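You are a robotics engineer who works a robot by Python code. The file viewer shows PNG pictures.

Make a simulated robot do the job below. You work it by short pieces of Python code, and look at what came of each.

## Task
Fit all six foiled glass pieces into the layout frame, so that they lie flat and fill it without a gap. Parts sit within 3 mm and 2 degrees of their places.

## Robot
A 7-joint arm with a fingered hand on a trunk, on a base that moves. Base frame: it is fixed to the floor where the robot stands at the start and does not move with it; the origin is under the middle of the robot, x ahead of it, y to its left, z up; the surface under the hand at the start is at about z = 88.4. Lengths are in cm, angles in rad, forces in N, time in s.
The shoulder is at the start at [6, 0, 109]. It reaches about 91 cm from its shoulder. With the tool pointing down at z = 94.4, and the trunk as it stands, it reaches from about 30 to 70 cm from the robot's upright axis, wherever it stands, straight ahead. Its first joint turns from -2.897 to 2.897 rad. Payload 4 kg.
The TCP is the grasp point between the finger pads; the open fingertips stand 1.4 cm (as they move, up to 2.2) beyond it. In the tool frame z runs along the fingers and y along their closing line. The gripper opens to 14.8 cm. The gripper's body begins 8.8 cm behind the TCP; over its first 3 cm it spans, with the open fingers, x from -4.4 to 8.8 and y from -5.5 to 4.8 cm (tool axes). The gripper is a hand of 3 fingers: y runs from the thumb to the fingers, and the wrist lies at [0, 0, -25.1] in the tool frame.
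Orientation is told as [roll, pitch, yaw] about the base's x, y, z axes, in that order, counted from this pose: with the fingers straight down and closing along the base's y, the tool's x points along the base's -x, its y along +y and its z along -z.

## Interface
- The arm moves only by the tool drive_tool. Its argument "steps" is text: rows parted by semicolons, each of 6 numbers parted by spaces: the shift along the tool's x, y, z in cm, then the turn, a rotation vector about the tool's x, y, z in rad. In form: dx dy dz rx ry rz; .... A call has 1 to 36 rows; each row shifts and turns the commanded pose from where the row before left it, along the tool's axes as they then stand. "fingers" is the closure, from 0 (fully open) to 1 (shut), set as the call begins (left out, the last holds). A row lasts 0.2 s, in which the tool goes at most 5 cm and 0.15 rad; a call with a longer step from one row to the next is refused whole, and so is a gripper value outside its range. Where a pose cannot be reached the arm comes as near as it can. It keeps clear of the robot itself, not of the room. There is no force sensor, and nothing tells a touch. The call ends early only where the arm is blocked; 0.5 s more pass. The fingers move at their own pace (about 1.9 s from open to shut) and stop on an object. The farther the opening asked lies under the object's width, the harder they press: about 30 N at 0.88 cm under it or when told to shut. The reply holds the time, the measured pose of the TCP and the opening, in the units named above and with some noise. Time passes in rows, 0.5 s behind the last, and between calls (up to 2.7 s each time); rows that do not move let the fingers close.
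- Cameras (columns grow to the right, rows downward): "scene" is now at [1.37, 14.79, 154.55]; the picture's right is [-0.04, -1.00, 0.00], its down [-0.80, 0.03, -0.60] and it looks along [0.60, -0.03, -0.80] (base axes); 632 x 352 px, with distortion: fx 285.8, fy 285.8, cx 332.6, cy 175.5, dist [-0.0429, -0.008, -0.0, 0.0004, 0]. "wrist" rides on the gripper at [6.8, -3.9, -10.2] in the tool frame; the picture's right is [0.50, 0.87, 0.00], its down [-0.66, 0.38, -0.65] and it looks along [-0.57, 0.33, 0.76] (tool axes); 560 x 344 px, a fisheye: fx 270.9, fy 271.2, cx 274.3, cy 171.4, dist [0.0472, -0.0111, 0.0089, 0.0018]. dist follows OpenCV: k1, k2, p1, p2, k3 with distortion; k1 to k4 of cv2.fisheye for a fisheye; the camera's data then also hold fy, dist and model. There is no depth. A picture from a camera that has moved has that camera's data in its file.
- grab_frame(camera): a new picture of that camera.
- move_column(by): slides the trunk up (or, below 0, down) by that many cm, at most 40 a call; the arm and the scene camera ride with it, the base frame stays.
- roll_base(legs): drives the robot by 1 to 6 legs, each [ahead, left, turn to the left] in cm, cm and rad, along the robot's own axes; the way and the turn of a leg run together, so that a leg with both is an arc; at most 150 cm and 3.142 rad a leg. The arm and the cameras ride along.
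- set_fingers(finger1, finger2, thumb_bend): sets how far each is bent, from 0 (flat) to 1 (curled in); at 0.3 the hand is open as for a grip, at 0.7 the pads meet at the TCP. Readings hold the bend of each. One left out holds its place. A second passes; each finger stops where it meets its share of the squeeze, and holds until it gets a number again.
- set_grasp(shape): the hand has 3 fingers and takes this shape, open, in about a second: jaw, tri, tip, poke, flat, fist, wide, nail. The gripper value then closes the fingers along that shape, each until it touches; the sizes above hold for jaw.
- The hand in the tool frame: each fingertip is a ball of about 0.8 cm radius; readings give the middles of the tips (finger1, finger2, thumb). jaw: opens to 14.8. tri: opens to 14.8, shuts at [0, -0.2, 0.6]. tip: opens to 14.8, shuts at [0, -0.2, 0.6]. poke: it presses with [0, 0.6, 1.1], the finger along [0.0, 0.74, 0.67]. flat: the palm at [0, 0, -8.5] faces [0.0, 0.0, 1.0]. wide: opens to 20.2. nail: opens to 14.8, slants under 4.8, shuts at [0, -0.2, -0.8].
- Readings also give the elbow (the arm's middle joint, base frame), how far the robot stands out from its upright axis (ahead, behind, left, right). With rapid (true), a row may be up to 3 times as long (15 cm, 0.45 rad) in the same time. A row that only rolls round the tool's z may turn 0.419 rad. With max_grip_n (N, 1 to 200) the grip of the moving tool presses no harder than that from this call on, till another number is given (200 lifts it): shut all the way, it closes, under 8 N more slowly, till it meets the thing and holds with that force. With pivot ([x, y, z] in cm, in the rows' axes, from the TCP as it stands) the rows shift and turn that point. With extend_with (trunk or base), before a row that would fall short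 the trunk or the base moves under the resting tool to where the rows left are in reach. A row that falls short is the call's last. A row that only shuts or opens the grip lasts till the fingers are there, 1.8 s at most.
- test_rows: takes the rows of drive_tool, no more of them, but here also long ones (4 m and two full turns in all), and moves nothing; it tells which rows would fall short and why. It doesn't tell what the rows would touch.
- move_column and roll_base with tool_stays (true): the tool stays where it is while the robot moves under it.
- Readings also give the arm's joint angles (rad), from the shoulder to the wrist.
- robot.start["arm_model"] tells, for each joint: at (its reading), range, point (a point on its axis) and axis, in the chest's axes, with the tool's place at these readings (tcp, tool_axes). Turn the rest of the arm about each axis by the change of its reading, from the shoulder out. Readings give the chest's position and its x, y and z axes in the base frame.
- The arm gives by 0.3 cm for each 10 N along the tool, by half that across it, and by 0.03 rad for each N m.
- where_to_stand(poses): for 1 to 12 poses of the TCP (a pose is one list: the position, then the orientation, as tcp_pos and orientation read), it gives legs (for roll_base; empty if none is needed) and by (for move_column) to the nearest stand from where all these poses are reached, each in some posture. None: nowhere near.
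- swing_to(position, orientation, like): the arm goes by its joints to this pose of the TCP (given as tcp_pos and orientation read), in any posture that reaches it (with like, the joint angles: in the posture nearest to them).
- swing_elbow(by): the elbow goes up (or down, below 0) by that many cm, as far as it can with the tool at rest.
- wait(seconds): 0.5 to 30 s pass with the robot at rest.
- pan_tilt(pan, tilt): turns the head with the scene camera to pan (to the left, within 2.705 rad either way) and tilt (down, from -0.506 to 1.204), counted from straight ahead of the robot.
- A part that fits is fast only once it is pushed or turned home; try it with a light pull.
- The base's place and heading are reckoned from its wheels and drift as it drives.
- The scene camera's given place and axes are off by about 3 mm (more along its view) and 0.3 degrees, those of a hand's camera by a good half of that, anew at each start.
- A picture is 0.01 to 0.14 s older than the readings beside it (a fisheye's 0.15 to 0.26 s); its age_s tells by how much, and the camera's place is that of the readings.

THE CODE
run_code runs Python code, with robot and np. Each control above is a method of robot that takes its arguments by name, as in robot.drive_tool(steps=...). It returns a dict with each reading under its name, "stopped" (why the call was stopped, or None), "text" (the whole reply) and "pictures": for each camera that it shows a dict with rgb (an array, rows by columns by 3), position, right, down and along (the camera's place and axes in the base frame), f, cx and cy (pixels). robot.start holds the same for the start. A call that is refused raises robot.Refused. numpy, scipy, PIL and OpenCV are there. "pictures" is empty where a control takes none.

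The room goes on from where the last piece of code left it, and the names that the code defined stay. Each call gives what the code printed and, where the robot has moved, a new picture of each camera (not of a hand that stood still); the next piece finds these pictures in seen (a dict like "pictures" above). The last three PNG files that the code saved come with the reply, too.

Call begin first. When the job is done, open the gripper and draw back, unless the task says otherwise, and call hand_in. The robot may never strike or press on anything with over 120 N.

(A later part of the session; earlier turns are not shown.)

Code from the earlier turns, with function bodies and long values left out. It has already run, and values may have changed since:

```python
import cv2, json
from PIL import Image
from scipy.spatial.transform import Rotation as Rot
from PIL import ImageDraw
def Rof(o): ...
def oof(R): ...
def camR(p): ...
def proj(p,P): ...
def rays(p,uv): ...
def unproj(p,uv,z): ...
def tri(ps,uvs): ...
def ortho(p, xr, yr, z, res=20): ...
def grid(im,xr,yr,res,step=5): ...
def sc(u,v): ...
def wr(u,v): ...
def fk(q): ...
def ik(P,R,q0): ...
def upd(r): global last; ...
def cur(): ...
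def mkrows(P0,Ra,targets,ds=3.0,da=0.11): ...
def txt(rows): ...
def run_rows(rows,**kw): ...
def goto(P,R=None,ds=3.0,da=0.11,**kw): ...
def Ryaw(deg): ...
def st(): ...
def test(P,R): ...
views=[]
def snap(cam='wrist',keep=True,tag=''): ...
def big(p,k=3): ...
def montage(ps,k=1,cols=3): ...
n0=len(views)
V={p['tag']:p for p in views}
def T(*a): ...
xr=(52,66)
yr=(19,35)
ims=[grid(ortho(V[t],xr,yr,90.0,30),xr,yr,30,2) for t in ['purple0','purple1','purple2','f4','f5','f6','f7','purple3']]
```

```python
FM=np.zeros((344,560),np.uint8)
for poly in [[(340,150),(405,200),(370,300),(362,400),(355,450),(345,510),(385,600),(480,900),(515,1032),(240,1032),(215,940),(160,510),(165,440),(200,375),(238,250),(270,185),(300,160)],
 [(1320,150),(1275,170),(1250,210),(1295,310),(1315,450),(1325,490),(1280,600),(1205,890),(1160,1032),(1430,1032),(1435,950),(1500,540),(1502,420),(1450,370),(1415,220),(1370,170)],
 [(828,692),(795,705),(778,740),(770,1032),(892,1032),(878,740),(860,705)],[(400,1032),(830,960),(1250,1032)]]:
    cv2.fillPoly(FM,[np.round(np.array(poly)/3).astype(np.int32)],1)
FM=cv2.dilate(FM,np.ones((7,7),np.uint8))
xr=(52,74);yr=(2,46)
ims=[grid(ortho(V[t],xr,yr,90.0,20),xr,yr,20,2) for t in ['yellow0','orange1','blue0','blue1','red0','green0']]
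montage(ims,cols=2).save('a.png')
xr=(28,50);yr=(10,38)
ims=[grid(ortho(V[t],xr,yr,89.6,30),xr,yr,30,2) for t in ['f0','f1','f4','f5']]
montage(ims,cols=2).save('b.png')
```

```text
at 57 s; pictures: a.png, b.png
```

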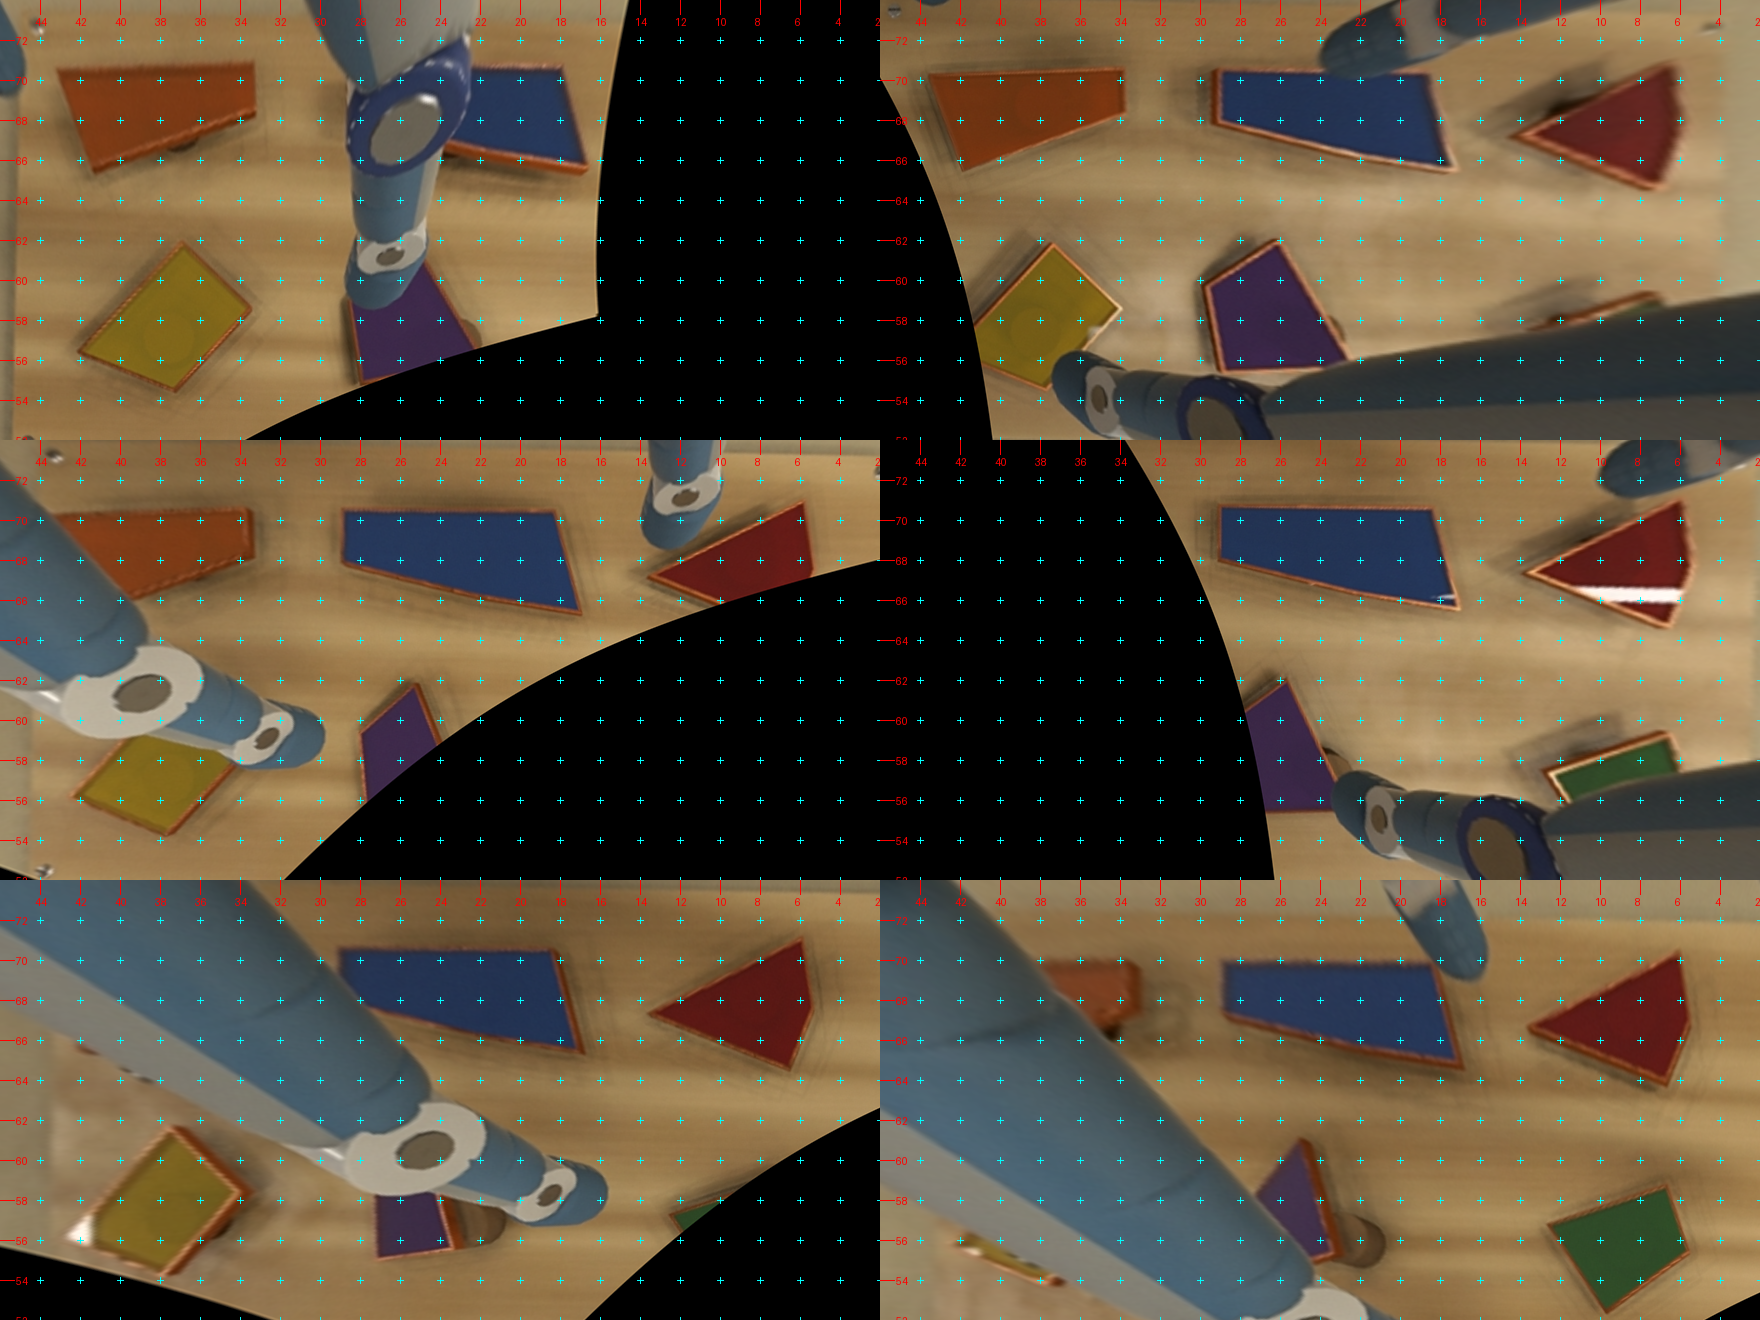

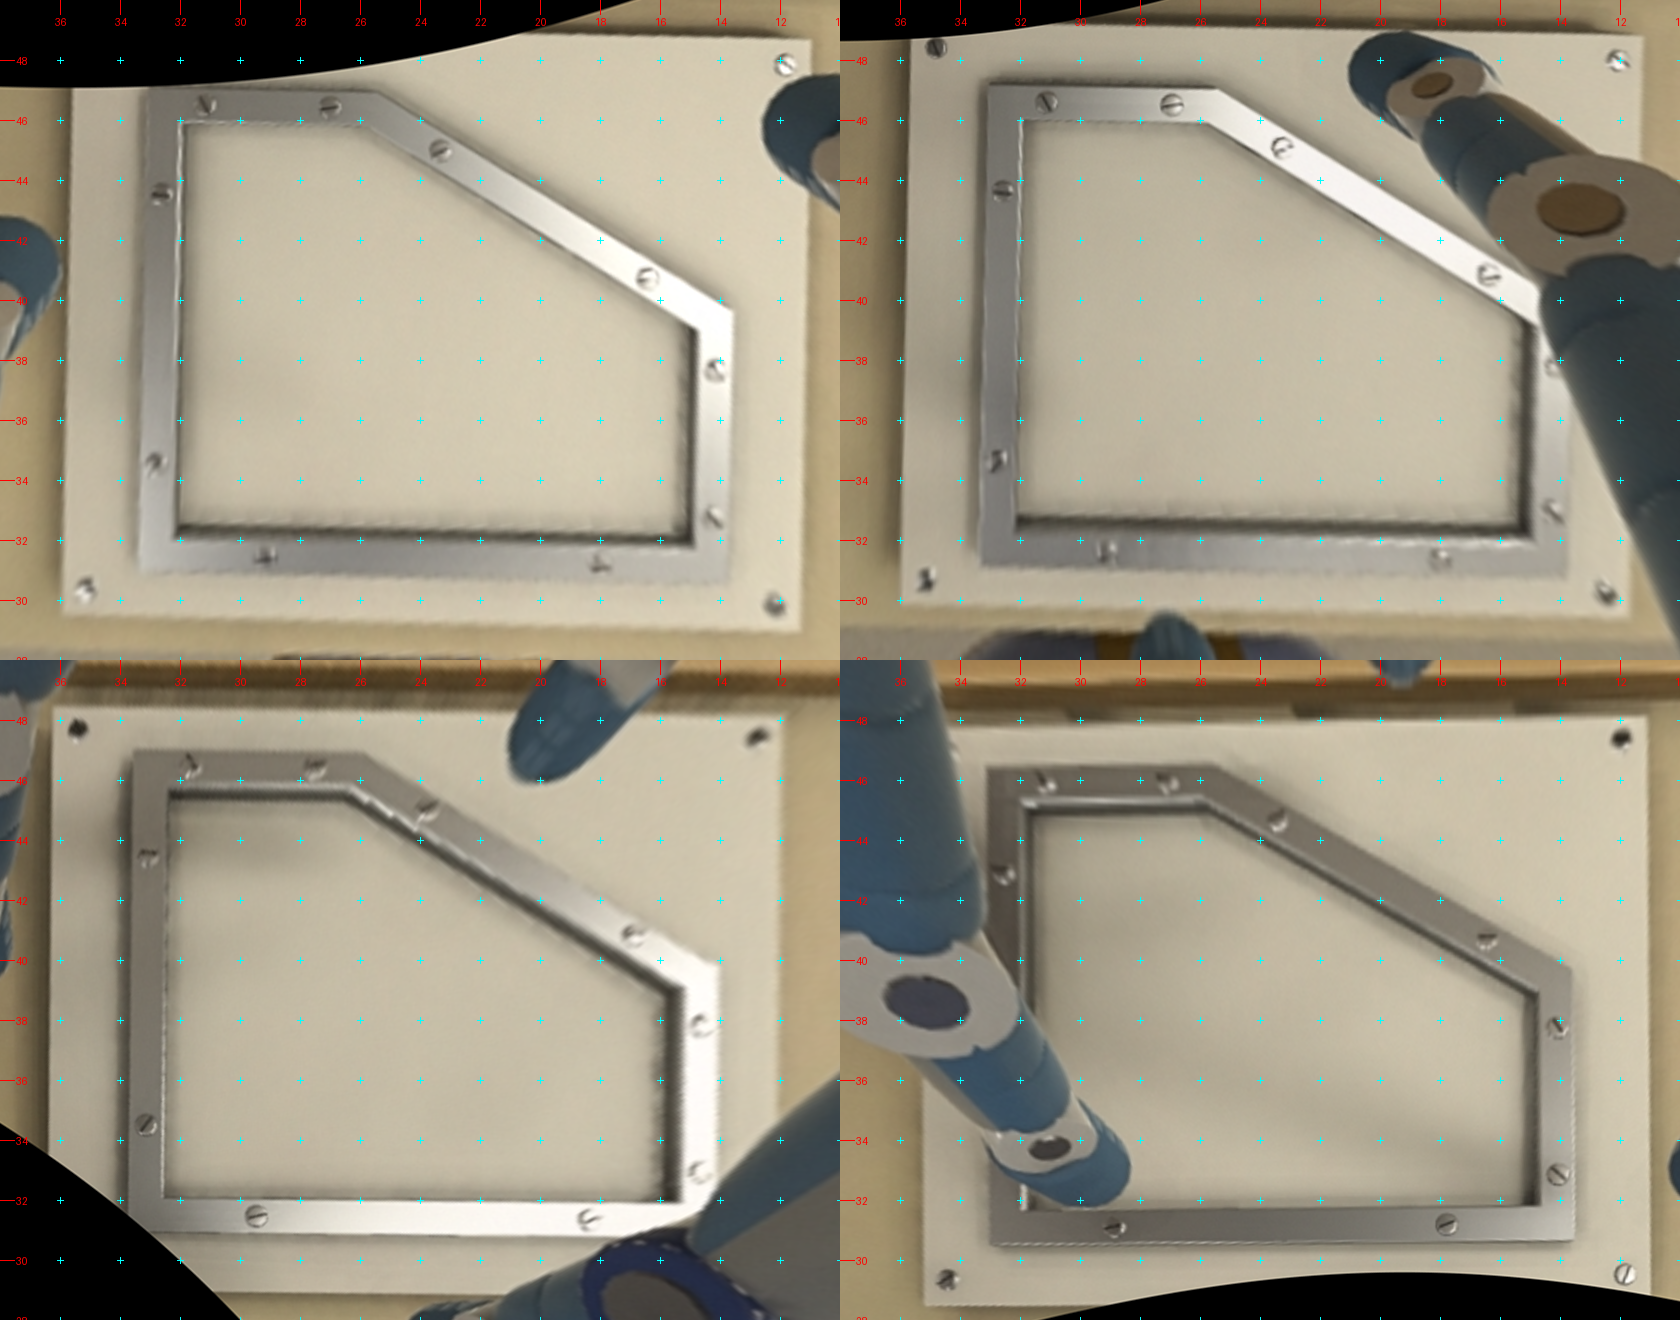

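```python
n0=len(views)
def settle(t=0.5): upd(robot.wait(seconds=t))
p_old=views[-1]
settle(1.0); st(); p=snap(tag='purple3b')
print(p['position']-p_old['position'],p['along']-p_old['along'],np.abs(p['rgb'].astype(float)-p_old['rgb']).mean())
for x,y,z,yaw,tag in [(59.5,30,94.5,-30,'purple4'),(59.5,30,94.5,-120,'purple5'),(59.5,30,95,-210,'purple6'),(66,37,95,-210,'orange2'),(67,23,95,-210,'blue2'),(66,9,95,-210,'red2')]:
    goto([x,y,z],Ryaw(yaw)); st(); settle(); st(); snap(tag=tag)
montage(views[n0:]).save('a.png')
V={p['tag']:p for p in views}
```

```text
t 58.1 tcp [57.09, 25.96, 95.07] ori(deg) [-0.46  0.4  59.99] w 14.81 q [-0.356, 0.632, -0.407, 1.55, 0.267, 1.014, -2.742]
[-0.04 -0.01  0.02] [0.0016 0.0001 0.    ] 6.365351605758582
t 61.5 tcp [59.59, 29.91, 94.39] ori(deg) [  0.23   0.4  -30.19] w 14.81 q [-0.59, 0.815, -0.742, 1.403, 0.578, 1.15, -1.279]
t 62.0 tcp [59.59, 29.91, 94.4] ori(deg) [  0.34   0.4  -30.08] w 14.81 q [-0.59, 0.815, -0.742, 1.403, 0.578, 1.15, -1.281]
t 65.3 tcp [59.47, 30.2, 94.57] ori(deg) [-1.1000e-01 -2.3000e-01 -1.1986e+02] w 14.81 q [-0.738, 0.939, -1.037, 1.41, 0.817, 1.257, 0.152]
t 65.8 tcp [59.48, 30.19, 94.58] ori(deg) [ 6.0000e-02 -2.3000e-01 -1.1963e+02] w 14.81 q [-0.738, 0.939, -1.037, 1.41, 0.817, 1.255, 0.15]
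t 69.1 tcp [59.46, 29.79, 95.16] ori(deg) [-2.3000e-01  1.1000e-01  1.4983e+02] w 14.81 q [-0.812, 1.075, -1.279, 1.41, 1.028, 1.395, 1.621]
t 69.6 tcp [59.48, 29.81, 95.13] ori(deg) [-2.3000e-01  1.1000e-01  1.4989e+02] w 14.81 q [-0.812, 1.075, -1.278, 1.408, 1.028, 1.395, 1.62]
t 71.1 tcp [65.98, 37.24, 94.84] ori(deg) [1.1e-01 6.0e-02 1.5e+02] w 14.81 q [-0.656, 1.22, -1.213, 0.888, 1.073, 1.534, 1.937]
t 71.6 tcp [65.95, 37.22, 94.86] ori(deg) [1.1e-01 6.0e-02 1.5e+02] w 14.81 q [-0.658, 1.218, -1.215, 0.892, 1.073, 1.534, 1.936]
t 73.0 tcp [66.94, 22.87, 95.05] ori(deg) [  0.   0. 150.] w 14.81 q [-0.457, 1.206, -1.234, 0.958, 1.08, 1.525, 1.669]
t 73.5 tcp [66.94, 22.84, 95.06] ori(deg) [1.1e-01 6.0e-02 1.5e+02] w 14.81 q [-0.459, 1.206, -1.236, 0.958, 1.079, 1.525, 1.67]
t 75.0 tcp [66.06, 9.05, 95.0] ori(deg) [ 1.1e-01 -2.3e-01  1.5e+02] w 14.81 q [-0.201, 1.201, -1.196, 0.908, 1.052, 1.527, 1.471]
t 75.5 tcp [66.06, 9.04, 94.99] ori(deg) [ 1.1000e-01 -2.3000e-01  1.4989e+02] w 14.81 q [-0.202, 1.201, -1.196, 0.908, 1.051, 1.527, 1.471]
at 75 s; pictures: scene, wrist, a.png
```

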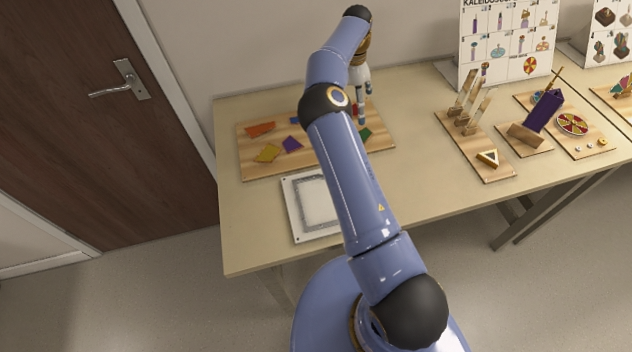

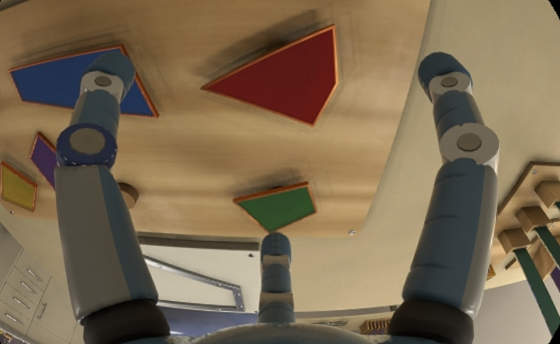

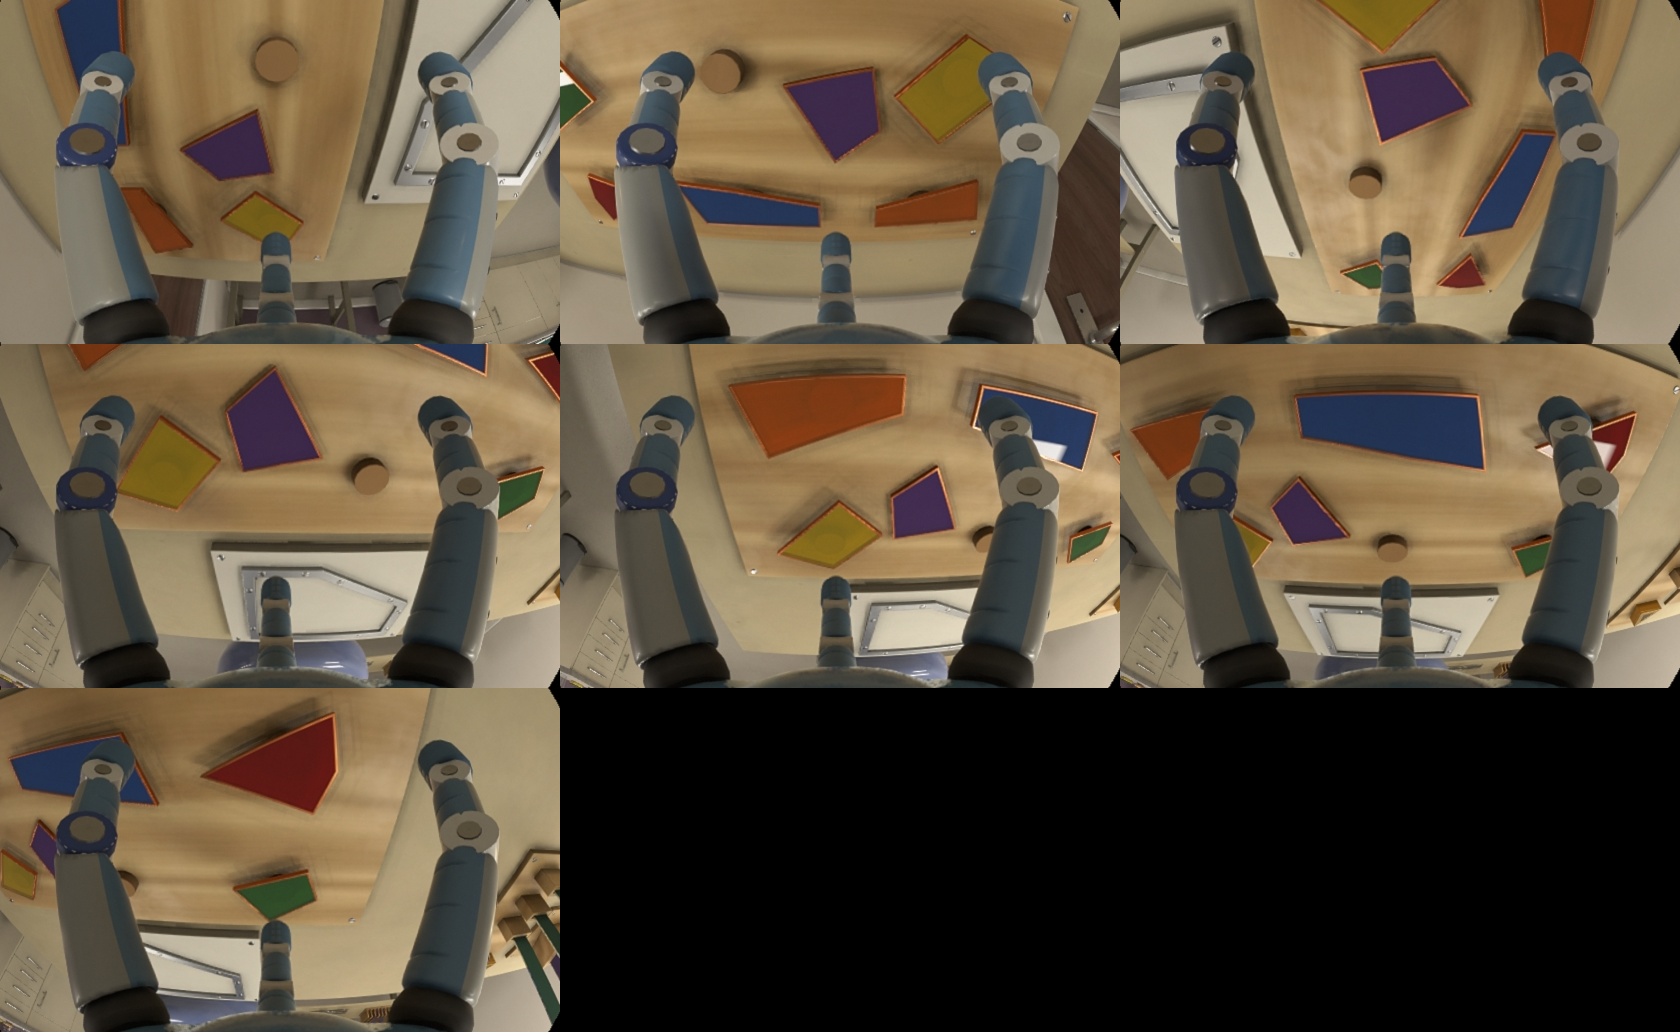

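```python
from scipy.ndimage import map_coordinates, gaussian_filter1d
from scipy.sparse import lil_matrix
def area(P): P=np.asarray(P); return 0.5*np.sum(P[:,0]*np.roll(P[:,1],-1)-P[:,1]*np.roll(P[:,0],-1))
def ccw(P): P=np.array(P,float); return P if area(P)>0 else P[::-1].copy()
def normals(P):
    d=np.roll(P,-1,0)-P; d/=np.linalg.norm(d,axis=1)[:,None]; return np.c_[d[:,1],-d[:,0]]
def offset(P,o):
    n=normals(P); m=np.roll(n,1,0); return P+o*(n+m)/(1+np.sum(n*m,1))[:,None]
def cent(P):
    Q=np.roll(P,-1,0); c=P[:,0]*Q[:,1]-Q[:,0]*P[:,1]; return ((P+Q)*c[:,None]).sum(0)/(3*c.sum())
def corr(p,m,v=np.zeros(6)):
    q=dict(p); C=camR(p); d=m+v
    C2=Rot.from_rotvec(d[:3]).as_matrix().T@C
    q['right'],q['down'],q['along']=C2; q['position']=p['position']+C.T@d[3:]; return q
xr=(52,66);yr=(22,36)
ims=[grid(ortho(V[t],xr,yr,89.2,30),xr,yr,30,2) for t in ['purple3b','purple4','purple5','purple6','orange2','blue2']]
montage(ims,cols=3).save('a.png')
xr=(48,76);yr=(-2,50)
ims=[grid(ortho(V[t],xr,yr,88.8,15),xr,yr,15,2) for t in ['green2','yellow2','red0','orange0']]
montage(ims,cols=2).save('b.png')
```

```text
at 75 s; pictures: a.png, b.png
```

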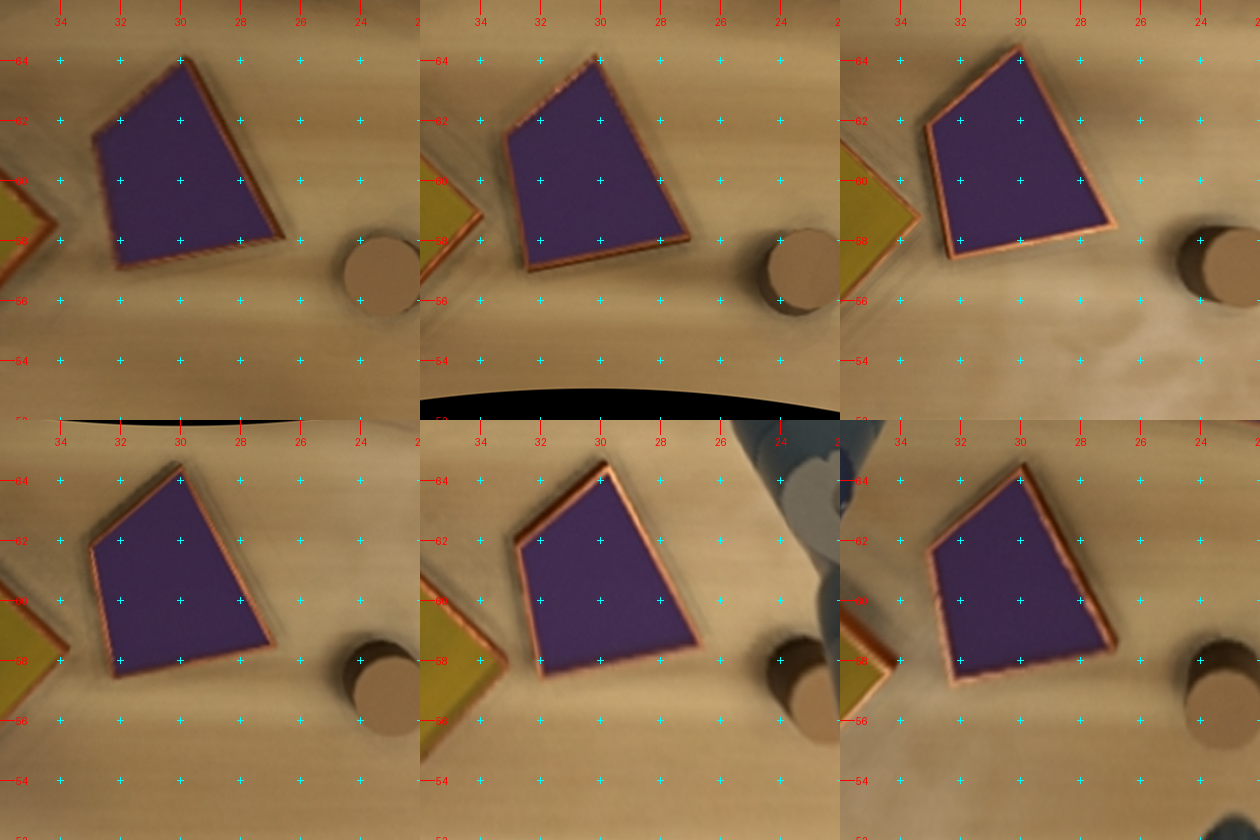

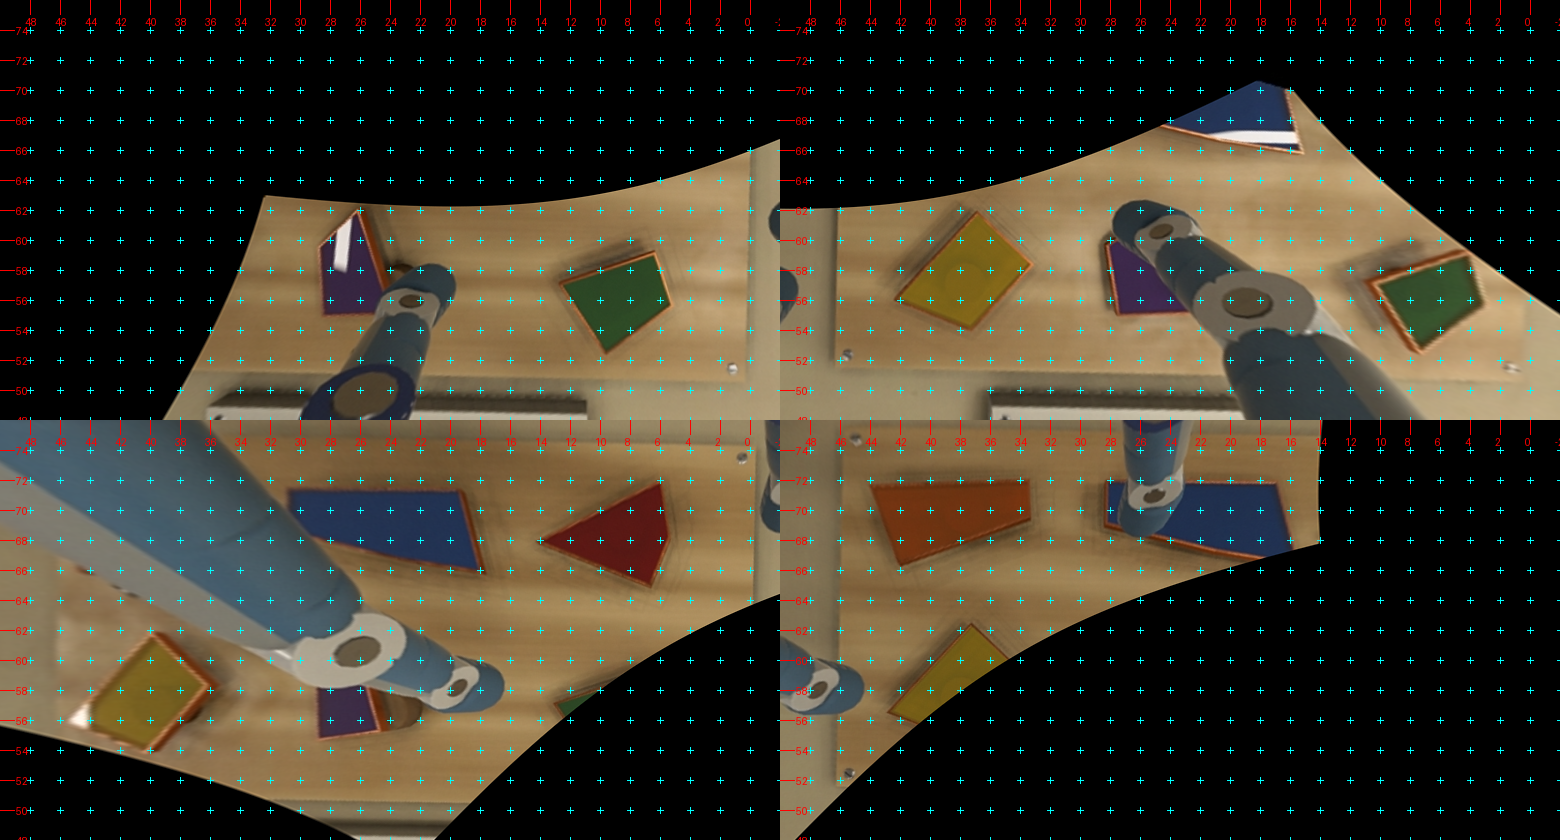

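```python
OBJ={'yellow':dict(P=ccw([(61.9,36.9),(58.55,33.55),(54.45,37.4),(56.45,42.1)]),z=89.9),
'orange':dict(P=ccw([(70.4,43.45),(70.55,33.65),(68.45,33.6),(65.45,41.8)]),z=89.9),
'blue':dict(P=ccw([(70.6,28.95),(70.5,18.3),(65.35,16.95),(67.9,28.95)]),z=89.9),
'red':dict(P=ccw([(67.3,13.6),(71,5.9),(67.55,5.4),(64.5,6.5)]),z=89.9),
'green':dict(P=ccw([(56.95,12.5),(58.95,6.6),(55.7,5.55),(52.55,9.7)]),z=89.9),
'purple':dict(P=ccw([(64.4,29.95),(61.7,33.1),(57.25,32.3),(58.3,26.75)]),z=89.1),
'frame':dict(P=ccw([(45.85,32.05),(45.8,25.9),(39.05,14.85),(31.85,14.9),(32.0,32.2)]),z=89.5),
'plate':dict(P=ccw([(48.85,35.8),(48.6,11.2),(28.9,11.3),(29.2,35.9)]),z=89.2)}
PCS=['yellow','orange','blue','red','green','purple']
G=dict(fw=0.13,th=0.33,w=1.2)
def edges_of(name,o,G,cam):
    """list of (key, A, B, outward normal, kind)"""
    P=o['P'];z=o['z'];n=normals(P);N=len(P);out=[]
    for i in range(N):
        if name=='frame':
            out+= [(i,'fin')]
            if np.dot(cam[:2]-P[i],n[i])<G['w']+0.5: out+=[(i,'fout')]
        elif name=='plate': out+=[(i,'pl')]
        else:
            if name!='orange': out+=[(i,'in')]
            out+=[(i,'top' if np.dot(cam[:2]-P[i],n[i])<0 else 'bot')]
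    return out
def seg(o,G,i,kind):
    P=o['P'];z=o['z']
    if kind=='in': P=offset(P,-G['fw'])
    if kind=='fout': P=offset(P,G['w'])
    if kind=='bot': z=z-G['th']
    return np.r_[P[i],z],np.r_[P[(i+1)%len(P)],z]
def feats(p):
    if 'F' not in p:
        I=p['rgb'].astype(float); R_,G_,B_=I[...,0]+3,I[...,1]+3,I[...,2]+3
        p['F']=dict(blue=(R_-B_)/255,purple=(R_-B_)/255,green=(R_-G_)/255*1.3,red=(G_+0.5*R_)/255*1.0,yellow=(R_-1.2*G_)/255*2,sil=G_/R_,silY=G_/R_,lum=I.mean(2)/255,pl=B_/R_*2)
    return p['F']
def measure(p,q,name,o,G,i,kind,rng,mask=FM,maxd=32,step=0.4):
    A,B=seg(o,G,i,kind); L=np.linalg.norm(B-A); n=normals(o['P'])[i]
    ts=np.arange(0.45,L-0.4,step if name in PCS else 0.8)/L
    if len(ts)==0: return np.zeros((0,2))
    X=A+ts[:,None]*(B-A); uv=proj(q,X); tg=proj(q,X+0.01*(B-A)/L)-uv; tg/=np.linalg.norm(tg,axis=1)[:,None]
    nn=np.c_[tg[:,1],-tg[:,0]]; no=proj(q,X+0.01*np.r_[n,0])-uv; nn*=np.sign((nn*no).sum(1))[:,None]
    ok=(np.linalg.norm(X-q['position'],axis=1)<maxd)&((X-q['position'])@q['along']>2)
    ss=np.arange(-rng-1,rng+1.01,0.25); S=uv[:,None]+ss[None,:,None]*nn[:,None]
    H,W=p['rgb'].shape[:2]
    ok&=(S[...,0].min(1)>2)&(S[...,0].max(1)<W-3)&(S[...,1].min(1)>2)&(S[...,1].max(1)<H-3)&(np.hypot(uv[:,0]-274,uv[:,1]-171)<290)
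    if not ok.any(): return np.zeros((0,2))
    S=S[ok];uv=uv[ok];nn=nn[ok];tg=tg[ok]
    ok=map_coordinates(mask,[S[...,1],S[...,0]],order=0).max(1)==0
    if not ok.any(): return np.zeros((0,2))
    S=S[ok];uv=uv[ok];nn=nn[ok];tg=tg[ok]
    F=feats(p)[name if kind=='in' else 'sil' if kind in('top','bot') else 'pl' if kind=='pl' else 'lum']
    pr=np.mean([map_coordinates(F,[S[...,1]+k*tg[:,1:],S[...,0]+k*tg[:,:1]],order=1,mode='nearest') for k in(-2,-1,0,1,2)],0)
    g=gaussian_filter1d(pr,2.0,axis=1,order=1,mode='nearest')*4
    if kind in('fin','fout'): g=np.abs(g)
    if kind=='pl': g=-g
    g=g[:,4:-4];s2=ss[4:-4];k=g.argmax(1);r=np.arange(len(k)); good=(k>0)&(k<len(s2)-1)&(g[r,k]>0.03)
    k=np.clip(k,1,len(s2)-2);a,b,c=g[r,k-1],g[r,k],g[r,k+1];sp=s2[k]+0.25*0.5*(a-c)/np.minimum(a-2*b+c,-1e-9)
    return (uv+sp[:,None]*nn)[good]
MT=np.zeros(6)
def camrays(p,uv): return rays(p,uv)@camR(p).T
def BA(vs,OBJ,G,MT,VC,rng,names,valid,sv=(0.002,0.05),freeG=True,freeM=True,fs=0.5):
    obs=[]
    for k,p in enumerate(vs):
        q=corr(p,MT,VC[k])
        for nm in names:
            if not valid(p,nm): continue
            for i,kind in edges_of(nm,OBJ[nm],G,q['position']):
                uv=measure(p,q,nm,OBJ[nm],G,i,kind,rng)
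                if len(uv)>=3: obs.append((k,nm,i,kind,camrays(p,uv),uv))
    x0=[];idx={}
    for nm in names: idx[nm]=len(x0); x0+=list(OBJ[nm]['P'].ravel())+[OBJ[nm]['z']]
    ig=len(x0);x0+=[G['fw'],G['th'],G['w']];im=len(x0);x0+=list(MT);iv=len(x0);x0+=list(np.ravel(VC));x0=np.array(x0)
    CR=[camR(p) for p in vs]
    def unpack(x):
        O={nm:dict(P=x[idx[nm]:idx[nm]+OBJ[nm]['P'].size].reshape(-1,2),z=x[idx[nm]+OBJ[nm]['P'].size]) for nm in names}
        return O,dict(fw=x[ig],th=x[ig+1],w=x[ig+2]),x[im:im+6],x[iv:].reshape(-1,6)
    wk={'in':1,'top':0.7,'bot':0.4,'fin':0.6,'fout':0.6,'pl':0.5}
    def f(x):
        O,g,m,vc=unpack(x);d=m+vc;Rs=Rot.from_rotvec(d[:,:3]).as_matrix()
        Cs=[Rs[k].T@CR[k] for k in range(len(vs))];Ps=[vs[k]['position']+CR[k].T@d[k,3:] for k in range(len(vs))]
        res=[];cache={}
        for k,nm,i,kind,D,uv in obs:
            key=(nm,i,kind)
            if key not in cache: cache[key]=seg(O[nm],g,i,kind)
            A,B=cache[key];a=A-Ps[k];b=B-Ps[k]
            n=np.array([a[1]*b[2]-a[2]*b[1],a[2]*b[0]-a[0]*b[2],a[0]*b[1]-a[1]*b[0]]);n/=np.sqrt(n@n)
            e=271*(D@(Cs[k]@n))*wk[kind]
            res.append(np.sign(e)*fs*np.sqrt(np.log1p((e/fs)**2)))
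        res.append((vc/np.r_[[sv[0]]*3,[sv[1]]*3]).ravel()*1.0)
        res.append((m-(0 if freeM else MT))/(np.r_[[0.01]*3,[0.4]*3] if freeM else 1e-5))
        res.append((x[ig:ig+3]-x0[ig:ig+3])/(0.3 if freeG else 1e-4))
        res.append((x[:ig]-x0[:ig])/3)
        return np.concatenate(res)
    nres=len(f(x0));J=lil_matrix((nres,len(x0)),dtype=int);r0=0
    for k,nm,i,kind,D,uv in obs:
        n=len(D);J[r0:r0+n,idx[nm]:idx[nm]+OBJ[nm]['P'].size+1]=1;J[r0:r0+n,ig:im+6]=1;J[r0:r0+n,iv+6*k:iv+6*k+6]=1;r0+=n
    nd=r0
    for j in list(range(iv,len(x0)))+list(range(im,im+6))+list(range(ig,ig+3))+list(range(ig)): J[r0,j]=1;r0+=1
    from scipy.optimize._numdiff import approx_derivative, group_columns
    J=J.tocsc();grp=group_columns(J);x=x0.copy()
    for it in range(8):
        r=f(x);Jm=approx_derivative(f,x,method='2-point',sparsity=(J,grp),f0=r,abs_step=1e-6);H=(Jm.T@Jm).toarray();gk=Jm.T@r
        dx=-np.linalg.solve(H+1e-6*np.eye(len(x)),gk);a=1
        while a>0.05 and (f(x+a*dx)**2).sum()>(r**2).sum(): a/=2
        x=x+a*dx
    O,g,m,vc=unpack(x);print('rng',rng,'n',nd,'med',np.median(np.abs(f(x)[:nd])).round(3))
    O2=dict(OBJ);O2.update(O)
    return O2,g,m,vc,obs
early=[p['tag'] for p in views[:[p['tag'] for p in views].index('purple3b')]]
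valid=lambda p,nm: not(nm=='purple' and p['tag'] in early)
vs=list(views);VC=np.zeros((len(vs),6))
import time;t0=time.time()
for rng,fs in [(7,3),(5,2),(3,1),(2,0.5),(2,0.5)]:
    OBJ,G,MT,VC,obs=BA(vs,OBJ,G,MT,VC,rng,list(OBJ),valid,fs=fs)
print(time.time()-t0)
np.set_printoptions(precision=3,suppress=True,linewidth=200)
print(G,MT)
for nm,o in OBJ.items(): print(nm,round(o['z'],3),o['P'].round(2).tolist())
for p,v in zip(vs,VC): print(p['tag'],np.degrees(v[:3]),v[3:])
```

```text
rng 7 n 6826 med 0.27
rng 5 n 7232 med 0.235
rng 3 n 7272 med 0.191
rng 2 n 7100 med 0.17
rng 2 n 7045 med 0.166
48.67691922187805
{'fw': np.float64(0.2265726317147947), 'th': np.float64(0.2797665085508722), 'w': np.float64(1.203305947341764)} [-0.001 -0.002  0.001 -0.068  0.06   0.153]
yellow 90.172 [[56.47, 42.27], [54.5, 37.36], [58.68, 33.46], [62.05, 36.98]]
orange 90.166 [[65.55, 41.48], [68.4, 33.34], [70.79, 33.41], [70.42, 43.2]]
blue 90.202 [[67.81, 28.83], [65.19, 16.77], [70.63, 18.17], [70.75, 28.82]]
red 90.21 [[64.43, 6.58], [67.58, 5.3], [71.21, 5.86], [67.34, 13.79]]
green 90.197 [[52.97, 9.74], [56.06, 5.49], [59.5, 6.59], [57.52, 12.72]]
purple 89.197 [[64.46, 29.96], [61.71, 33.16], [57.14, 32.34], [58.24, 26.72]]
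frame 89.647 [[32.09, 32.27], [31.84, 15.03], [38.97, 14.91], [45.72, 26.03], [45.82, 32.01]]
plate 89.184 [[28.96, 36.29], [28.6, 11.11], [48.56, 10.89], [49.11, 35.91]]
purple0 [0.024 0.048 0.094] [ 0.045 -0.064  0.003]
yellow0 [-0.024  0.101 -0.034] [0.074 0.027 0.016]
orange0 [0.35  0.192 0.07 ] [ 0.109 -0.204 -0.079]
blue0 [ 0.014 -0.048 -0.013] [-0.029  0.002  0.005]
red0 [0.03  0.098 0.063] [ 0.068 -0.016  0.018]
green0 [-0.404 -0.302 -0.048] [-0.15   0.253  0.152]
green1 [-0.005  0.155 -0.161] [ 0.011 -0.014 -0.049]
red1 [ 0.093 -0.198 -0.078] [-0.131 -0.06   0.017]
blue1 [-0.107  0.035  0.001] [-0.017  0.041  0.076]
orange1 [-0.316  0.029 -0.058] [ 0.013  0.183 -0.008]
yellow1 [0.077 0.222 0.013] [ 0.106 -0.051 -0.043]
purple1 [ 0.086  0.003 -0.12 ] [ 0.003 -0.052 -0.017]
purple2 [-0.035 -0.007  0.001] [-0.002  0.015 -0.003]
green2 [-0.067  0.075 -0.011] [0.031 0.04  0.001]
yellow2 [-0.042  0.173  0.028] [ 0.077  0.035 -0.036]
f0 [ 0.075  0.002 -0.066] [-0.017 -0.011 -0.013]
f1 [-0.079 -0.02  -0.047] [-0.031  0.042 -0.024]
f2 [ 0.085 -0.158  0.118] [-0.024 -0.067  0.056]
f3 [ 0.023 -0.061  0.058] [-0.004 -0.009  0.005]
f4 [-0.096 -0.161  0.029] [-0.069  0.049 -0.018]
f5 [-0.028  0.136  0.122] [0.07  0.006 0.02 ]
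f6 [ 0.161 -0.06  -0.093] [-0.035 -0.074  0.029]
f7 [-0.016  0.     0.218] [ 0.072  0.027 -0.052]
f8 [ 0.119 -0.001 -0.041] [-0.006 -0.039 -0.028]
purple3 [ 0.006 -0.085 -0.075] [-0.058  0.01  -0.024]
purple3b [ 0.003 -0.11  -0.112] [-0.068  0.006 -0.002]
purple4 [-0.03  -0.098 -0.001] [-0.044  0.026  0.021]
purple5 [ 0.122 -0.048 -0.036] [-0.051 -0.075  0.007]
purple6 [-0.029  0.109  0.096] [ 0.032  0.002 -0.009]
orange2 [-0.023 -0.126  0.028] [-0.092 -0.008 -0.05 ]
blue2 [ 0.042  0.053 -0.006] [ 0.044 -0.04  -0.001]
red2 [-0.012  0.045  0.062] [0.072 0.019 0.033]
at 75 s; pictures: none, as the robot has not moved
```

```python
def overlay(q,P,z,res=50,pad=1.2,extra=(),box=None):
    c=(P.min(0)+P.max(0))/2
    h=box if box is not None else (P.max(0)-P.min(0))/2+pad
    xr=(c[0]-h[0],c[0]+h[0]);yr=(c[1]-h[1],c[1]+h[1])
    I=Image.fromarray(ortho(q,xr,yr,z,res));d=ImageDraw.Draw(I)
    for Q in [P]+list(extra):
        pts=[((yr[1]-y)*res,(xr[1]-x)*res) for x,y in Q]
        for a,b in zip(pts,pts[1:]+pts[:1]):
            a=np.array(a);b=np.array(b);n=int(np.linalg.norm(b-a)/10)+1
            for t in np.arange(n)/n: d.line([tuple(a+(b-a)*t),tuple(a+(b-a)*(t+0.4/n))],fill=(0,255,255))
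    return I
TI={p['tag']:i for i,p in enumerate(vs)}
ims=[]
for nm,ts in [('yellow','012'),('orange','012'),('green','012'),('purple','456')]:
    for t in ts:
        k=TI[nm+t];ims.append(overlay(corr(vs[k],MT,VC[k]),OBJ[nm]['P'],OBJ[nm]['z'],45,box=(4.5,6)))
montage(ims,cols=3).save('a.png')
ims=[]
for t in ['f0','f1','f4','f5']:
    k=TI[t];ims.append(overlay(corr(vs[k],MT,VC[k]),OBJ['frame']['P'],OBJ['frame']['z'],42,pad=1.8,extra=[offset(OBJ['frame']['P'],G['w'])]))
montage(ims,cols=2).save('b.png')
```

```text
at 75 s; pictures: a.png, b.png
```

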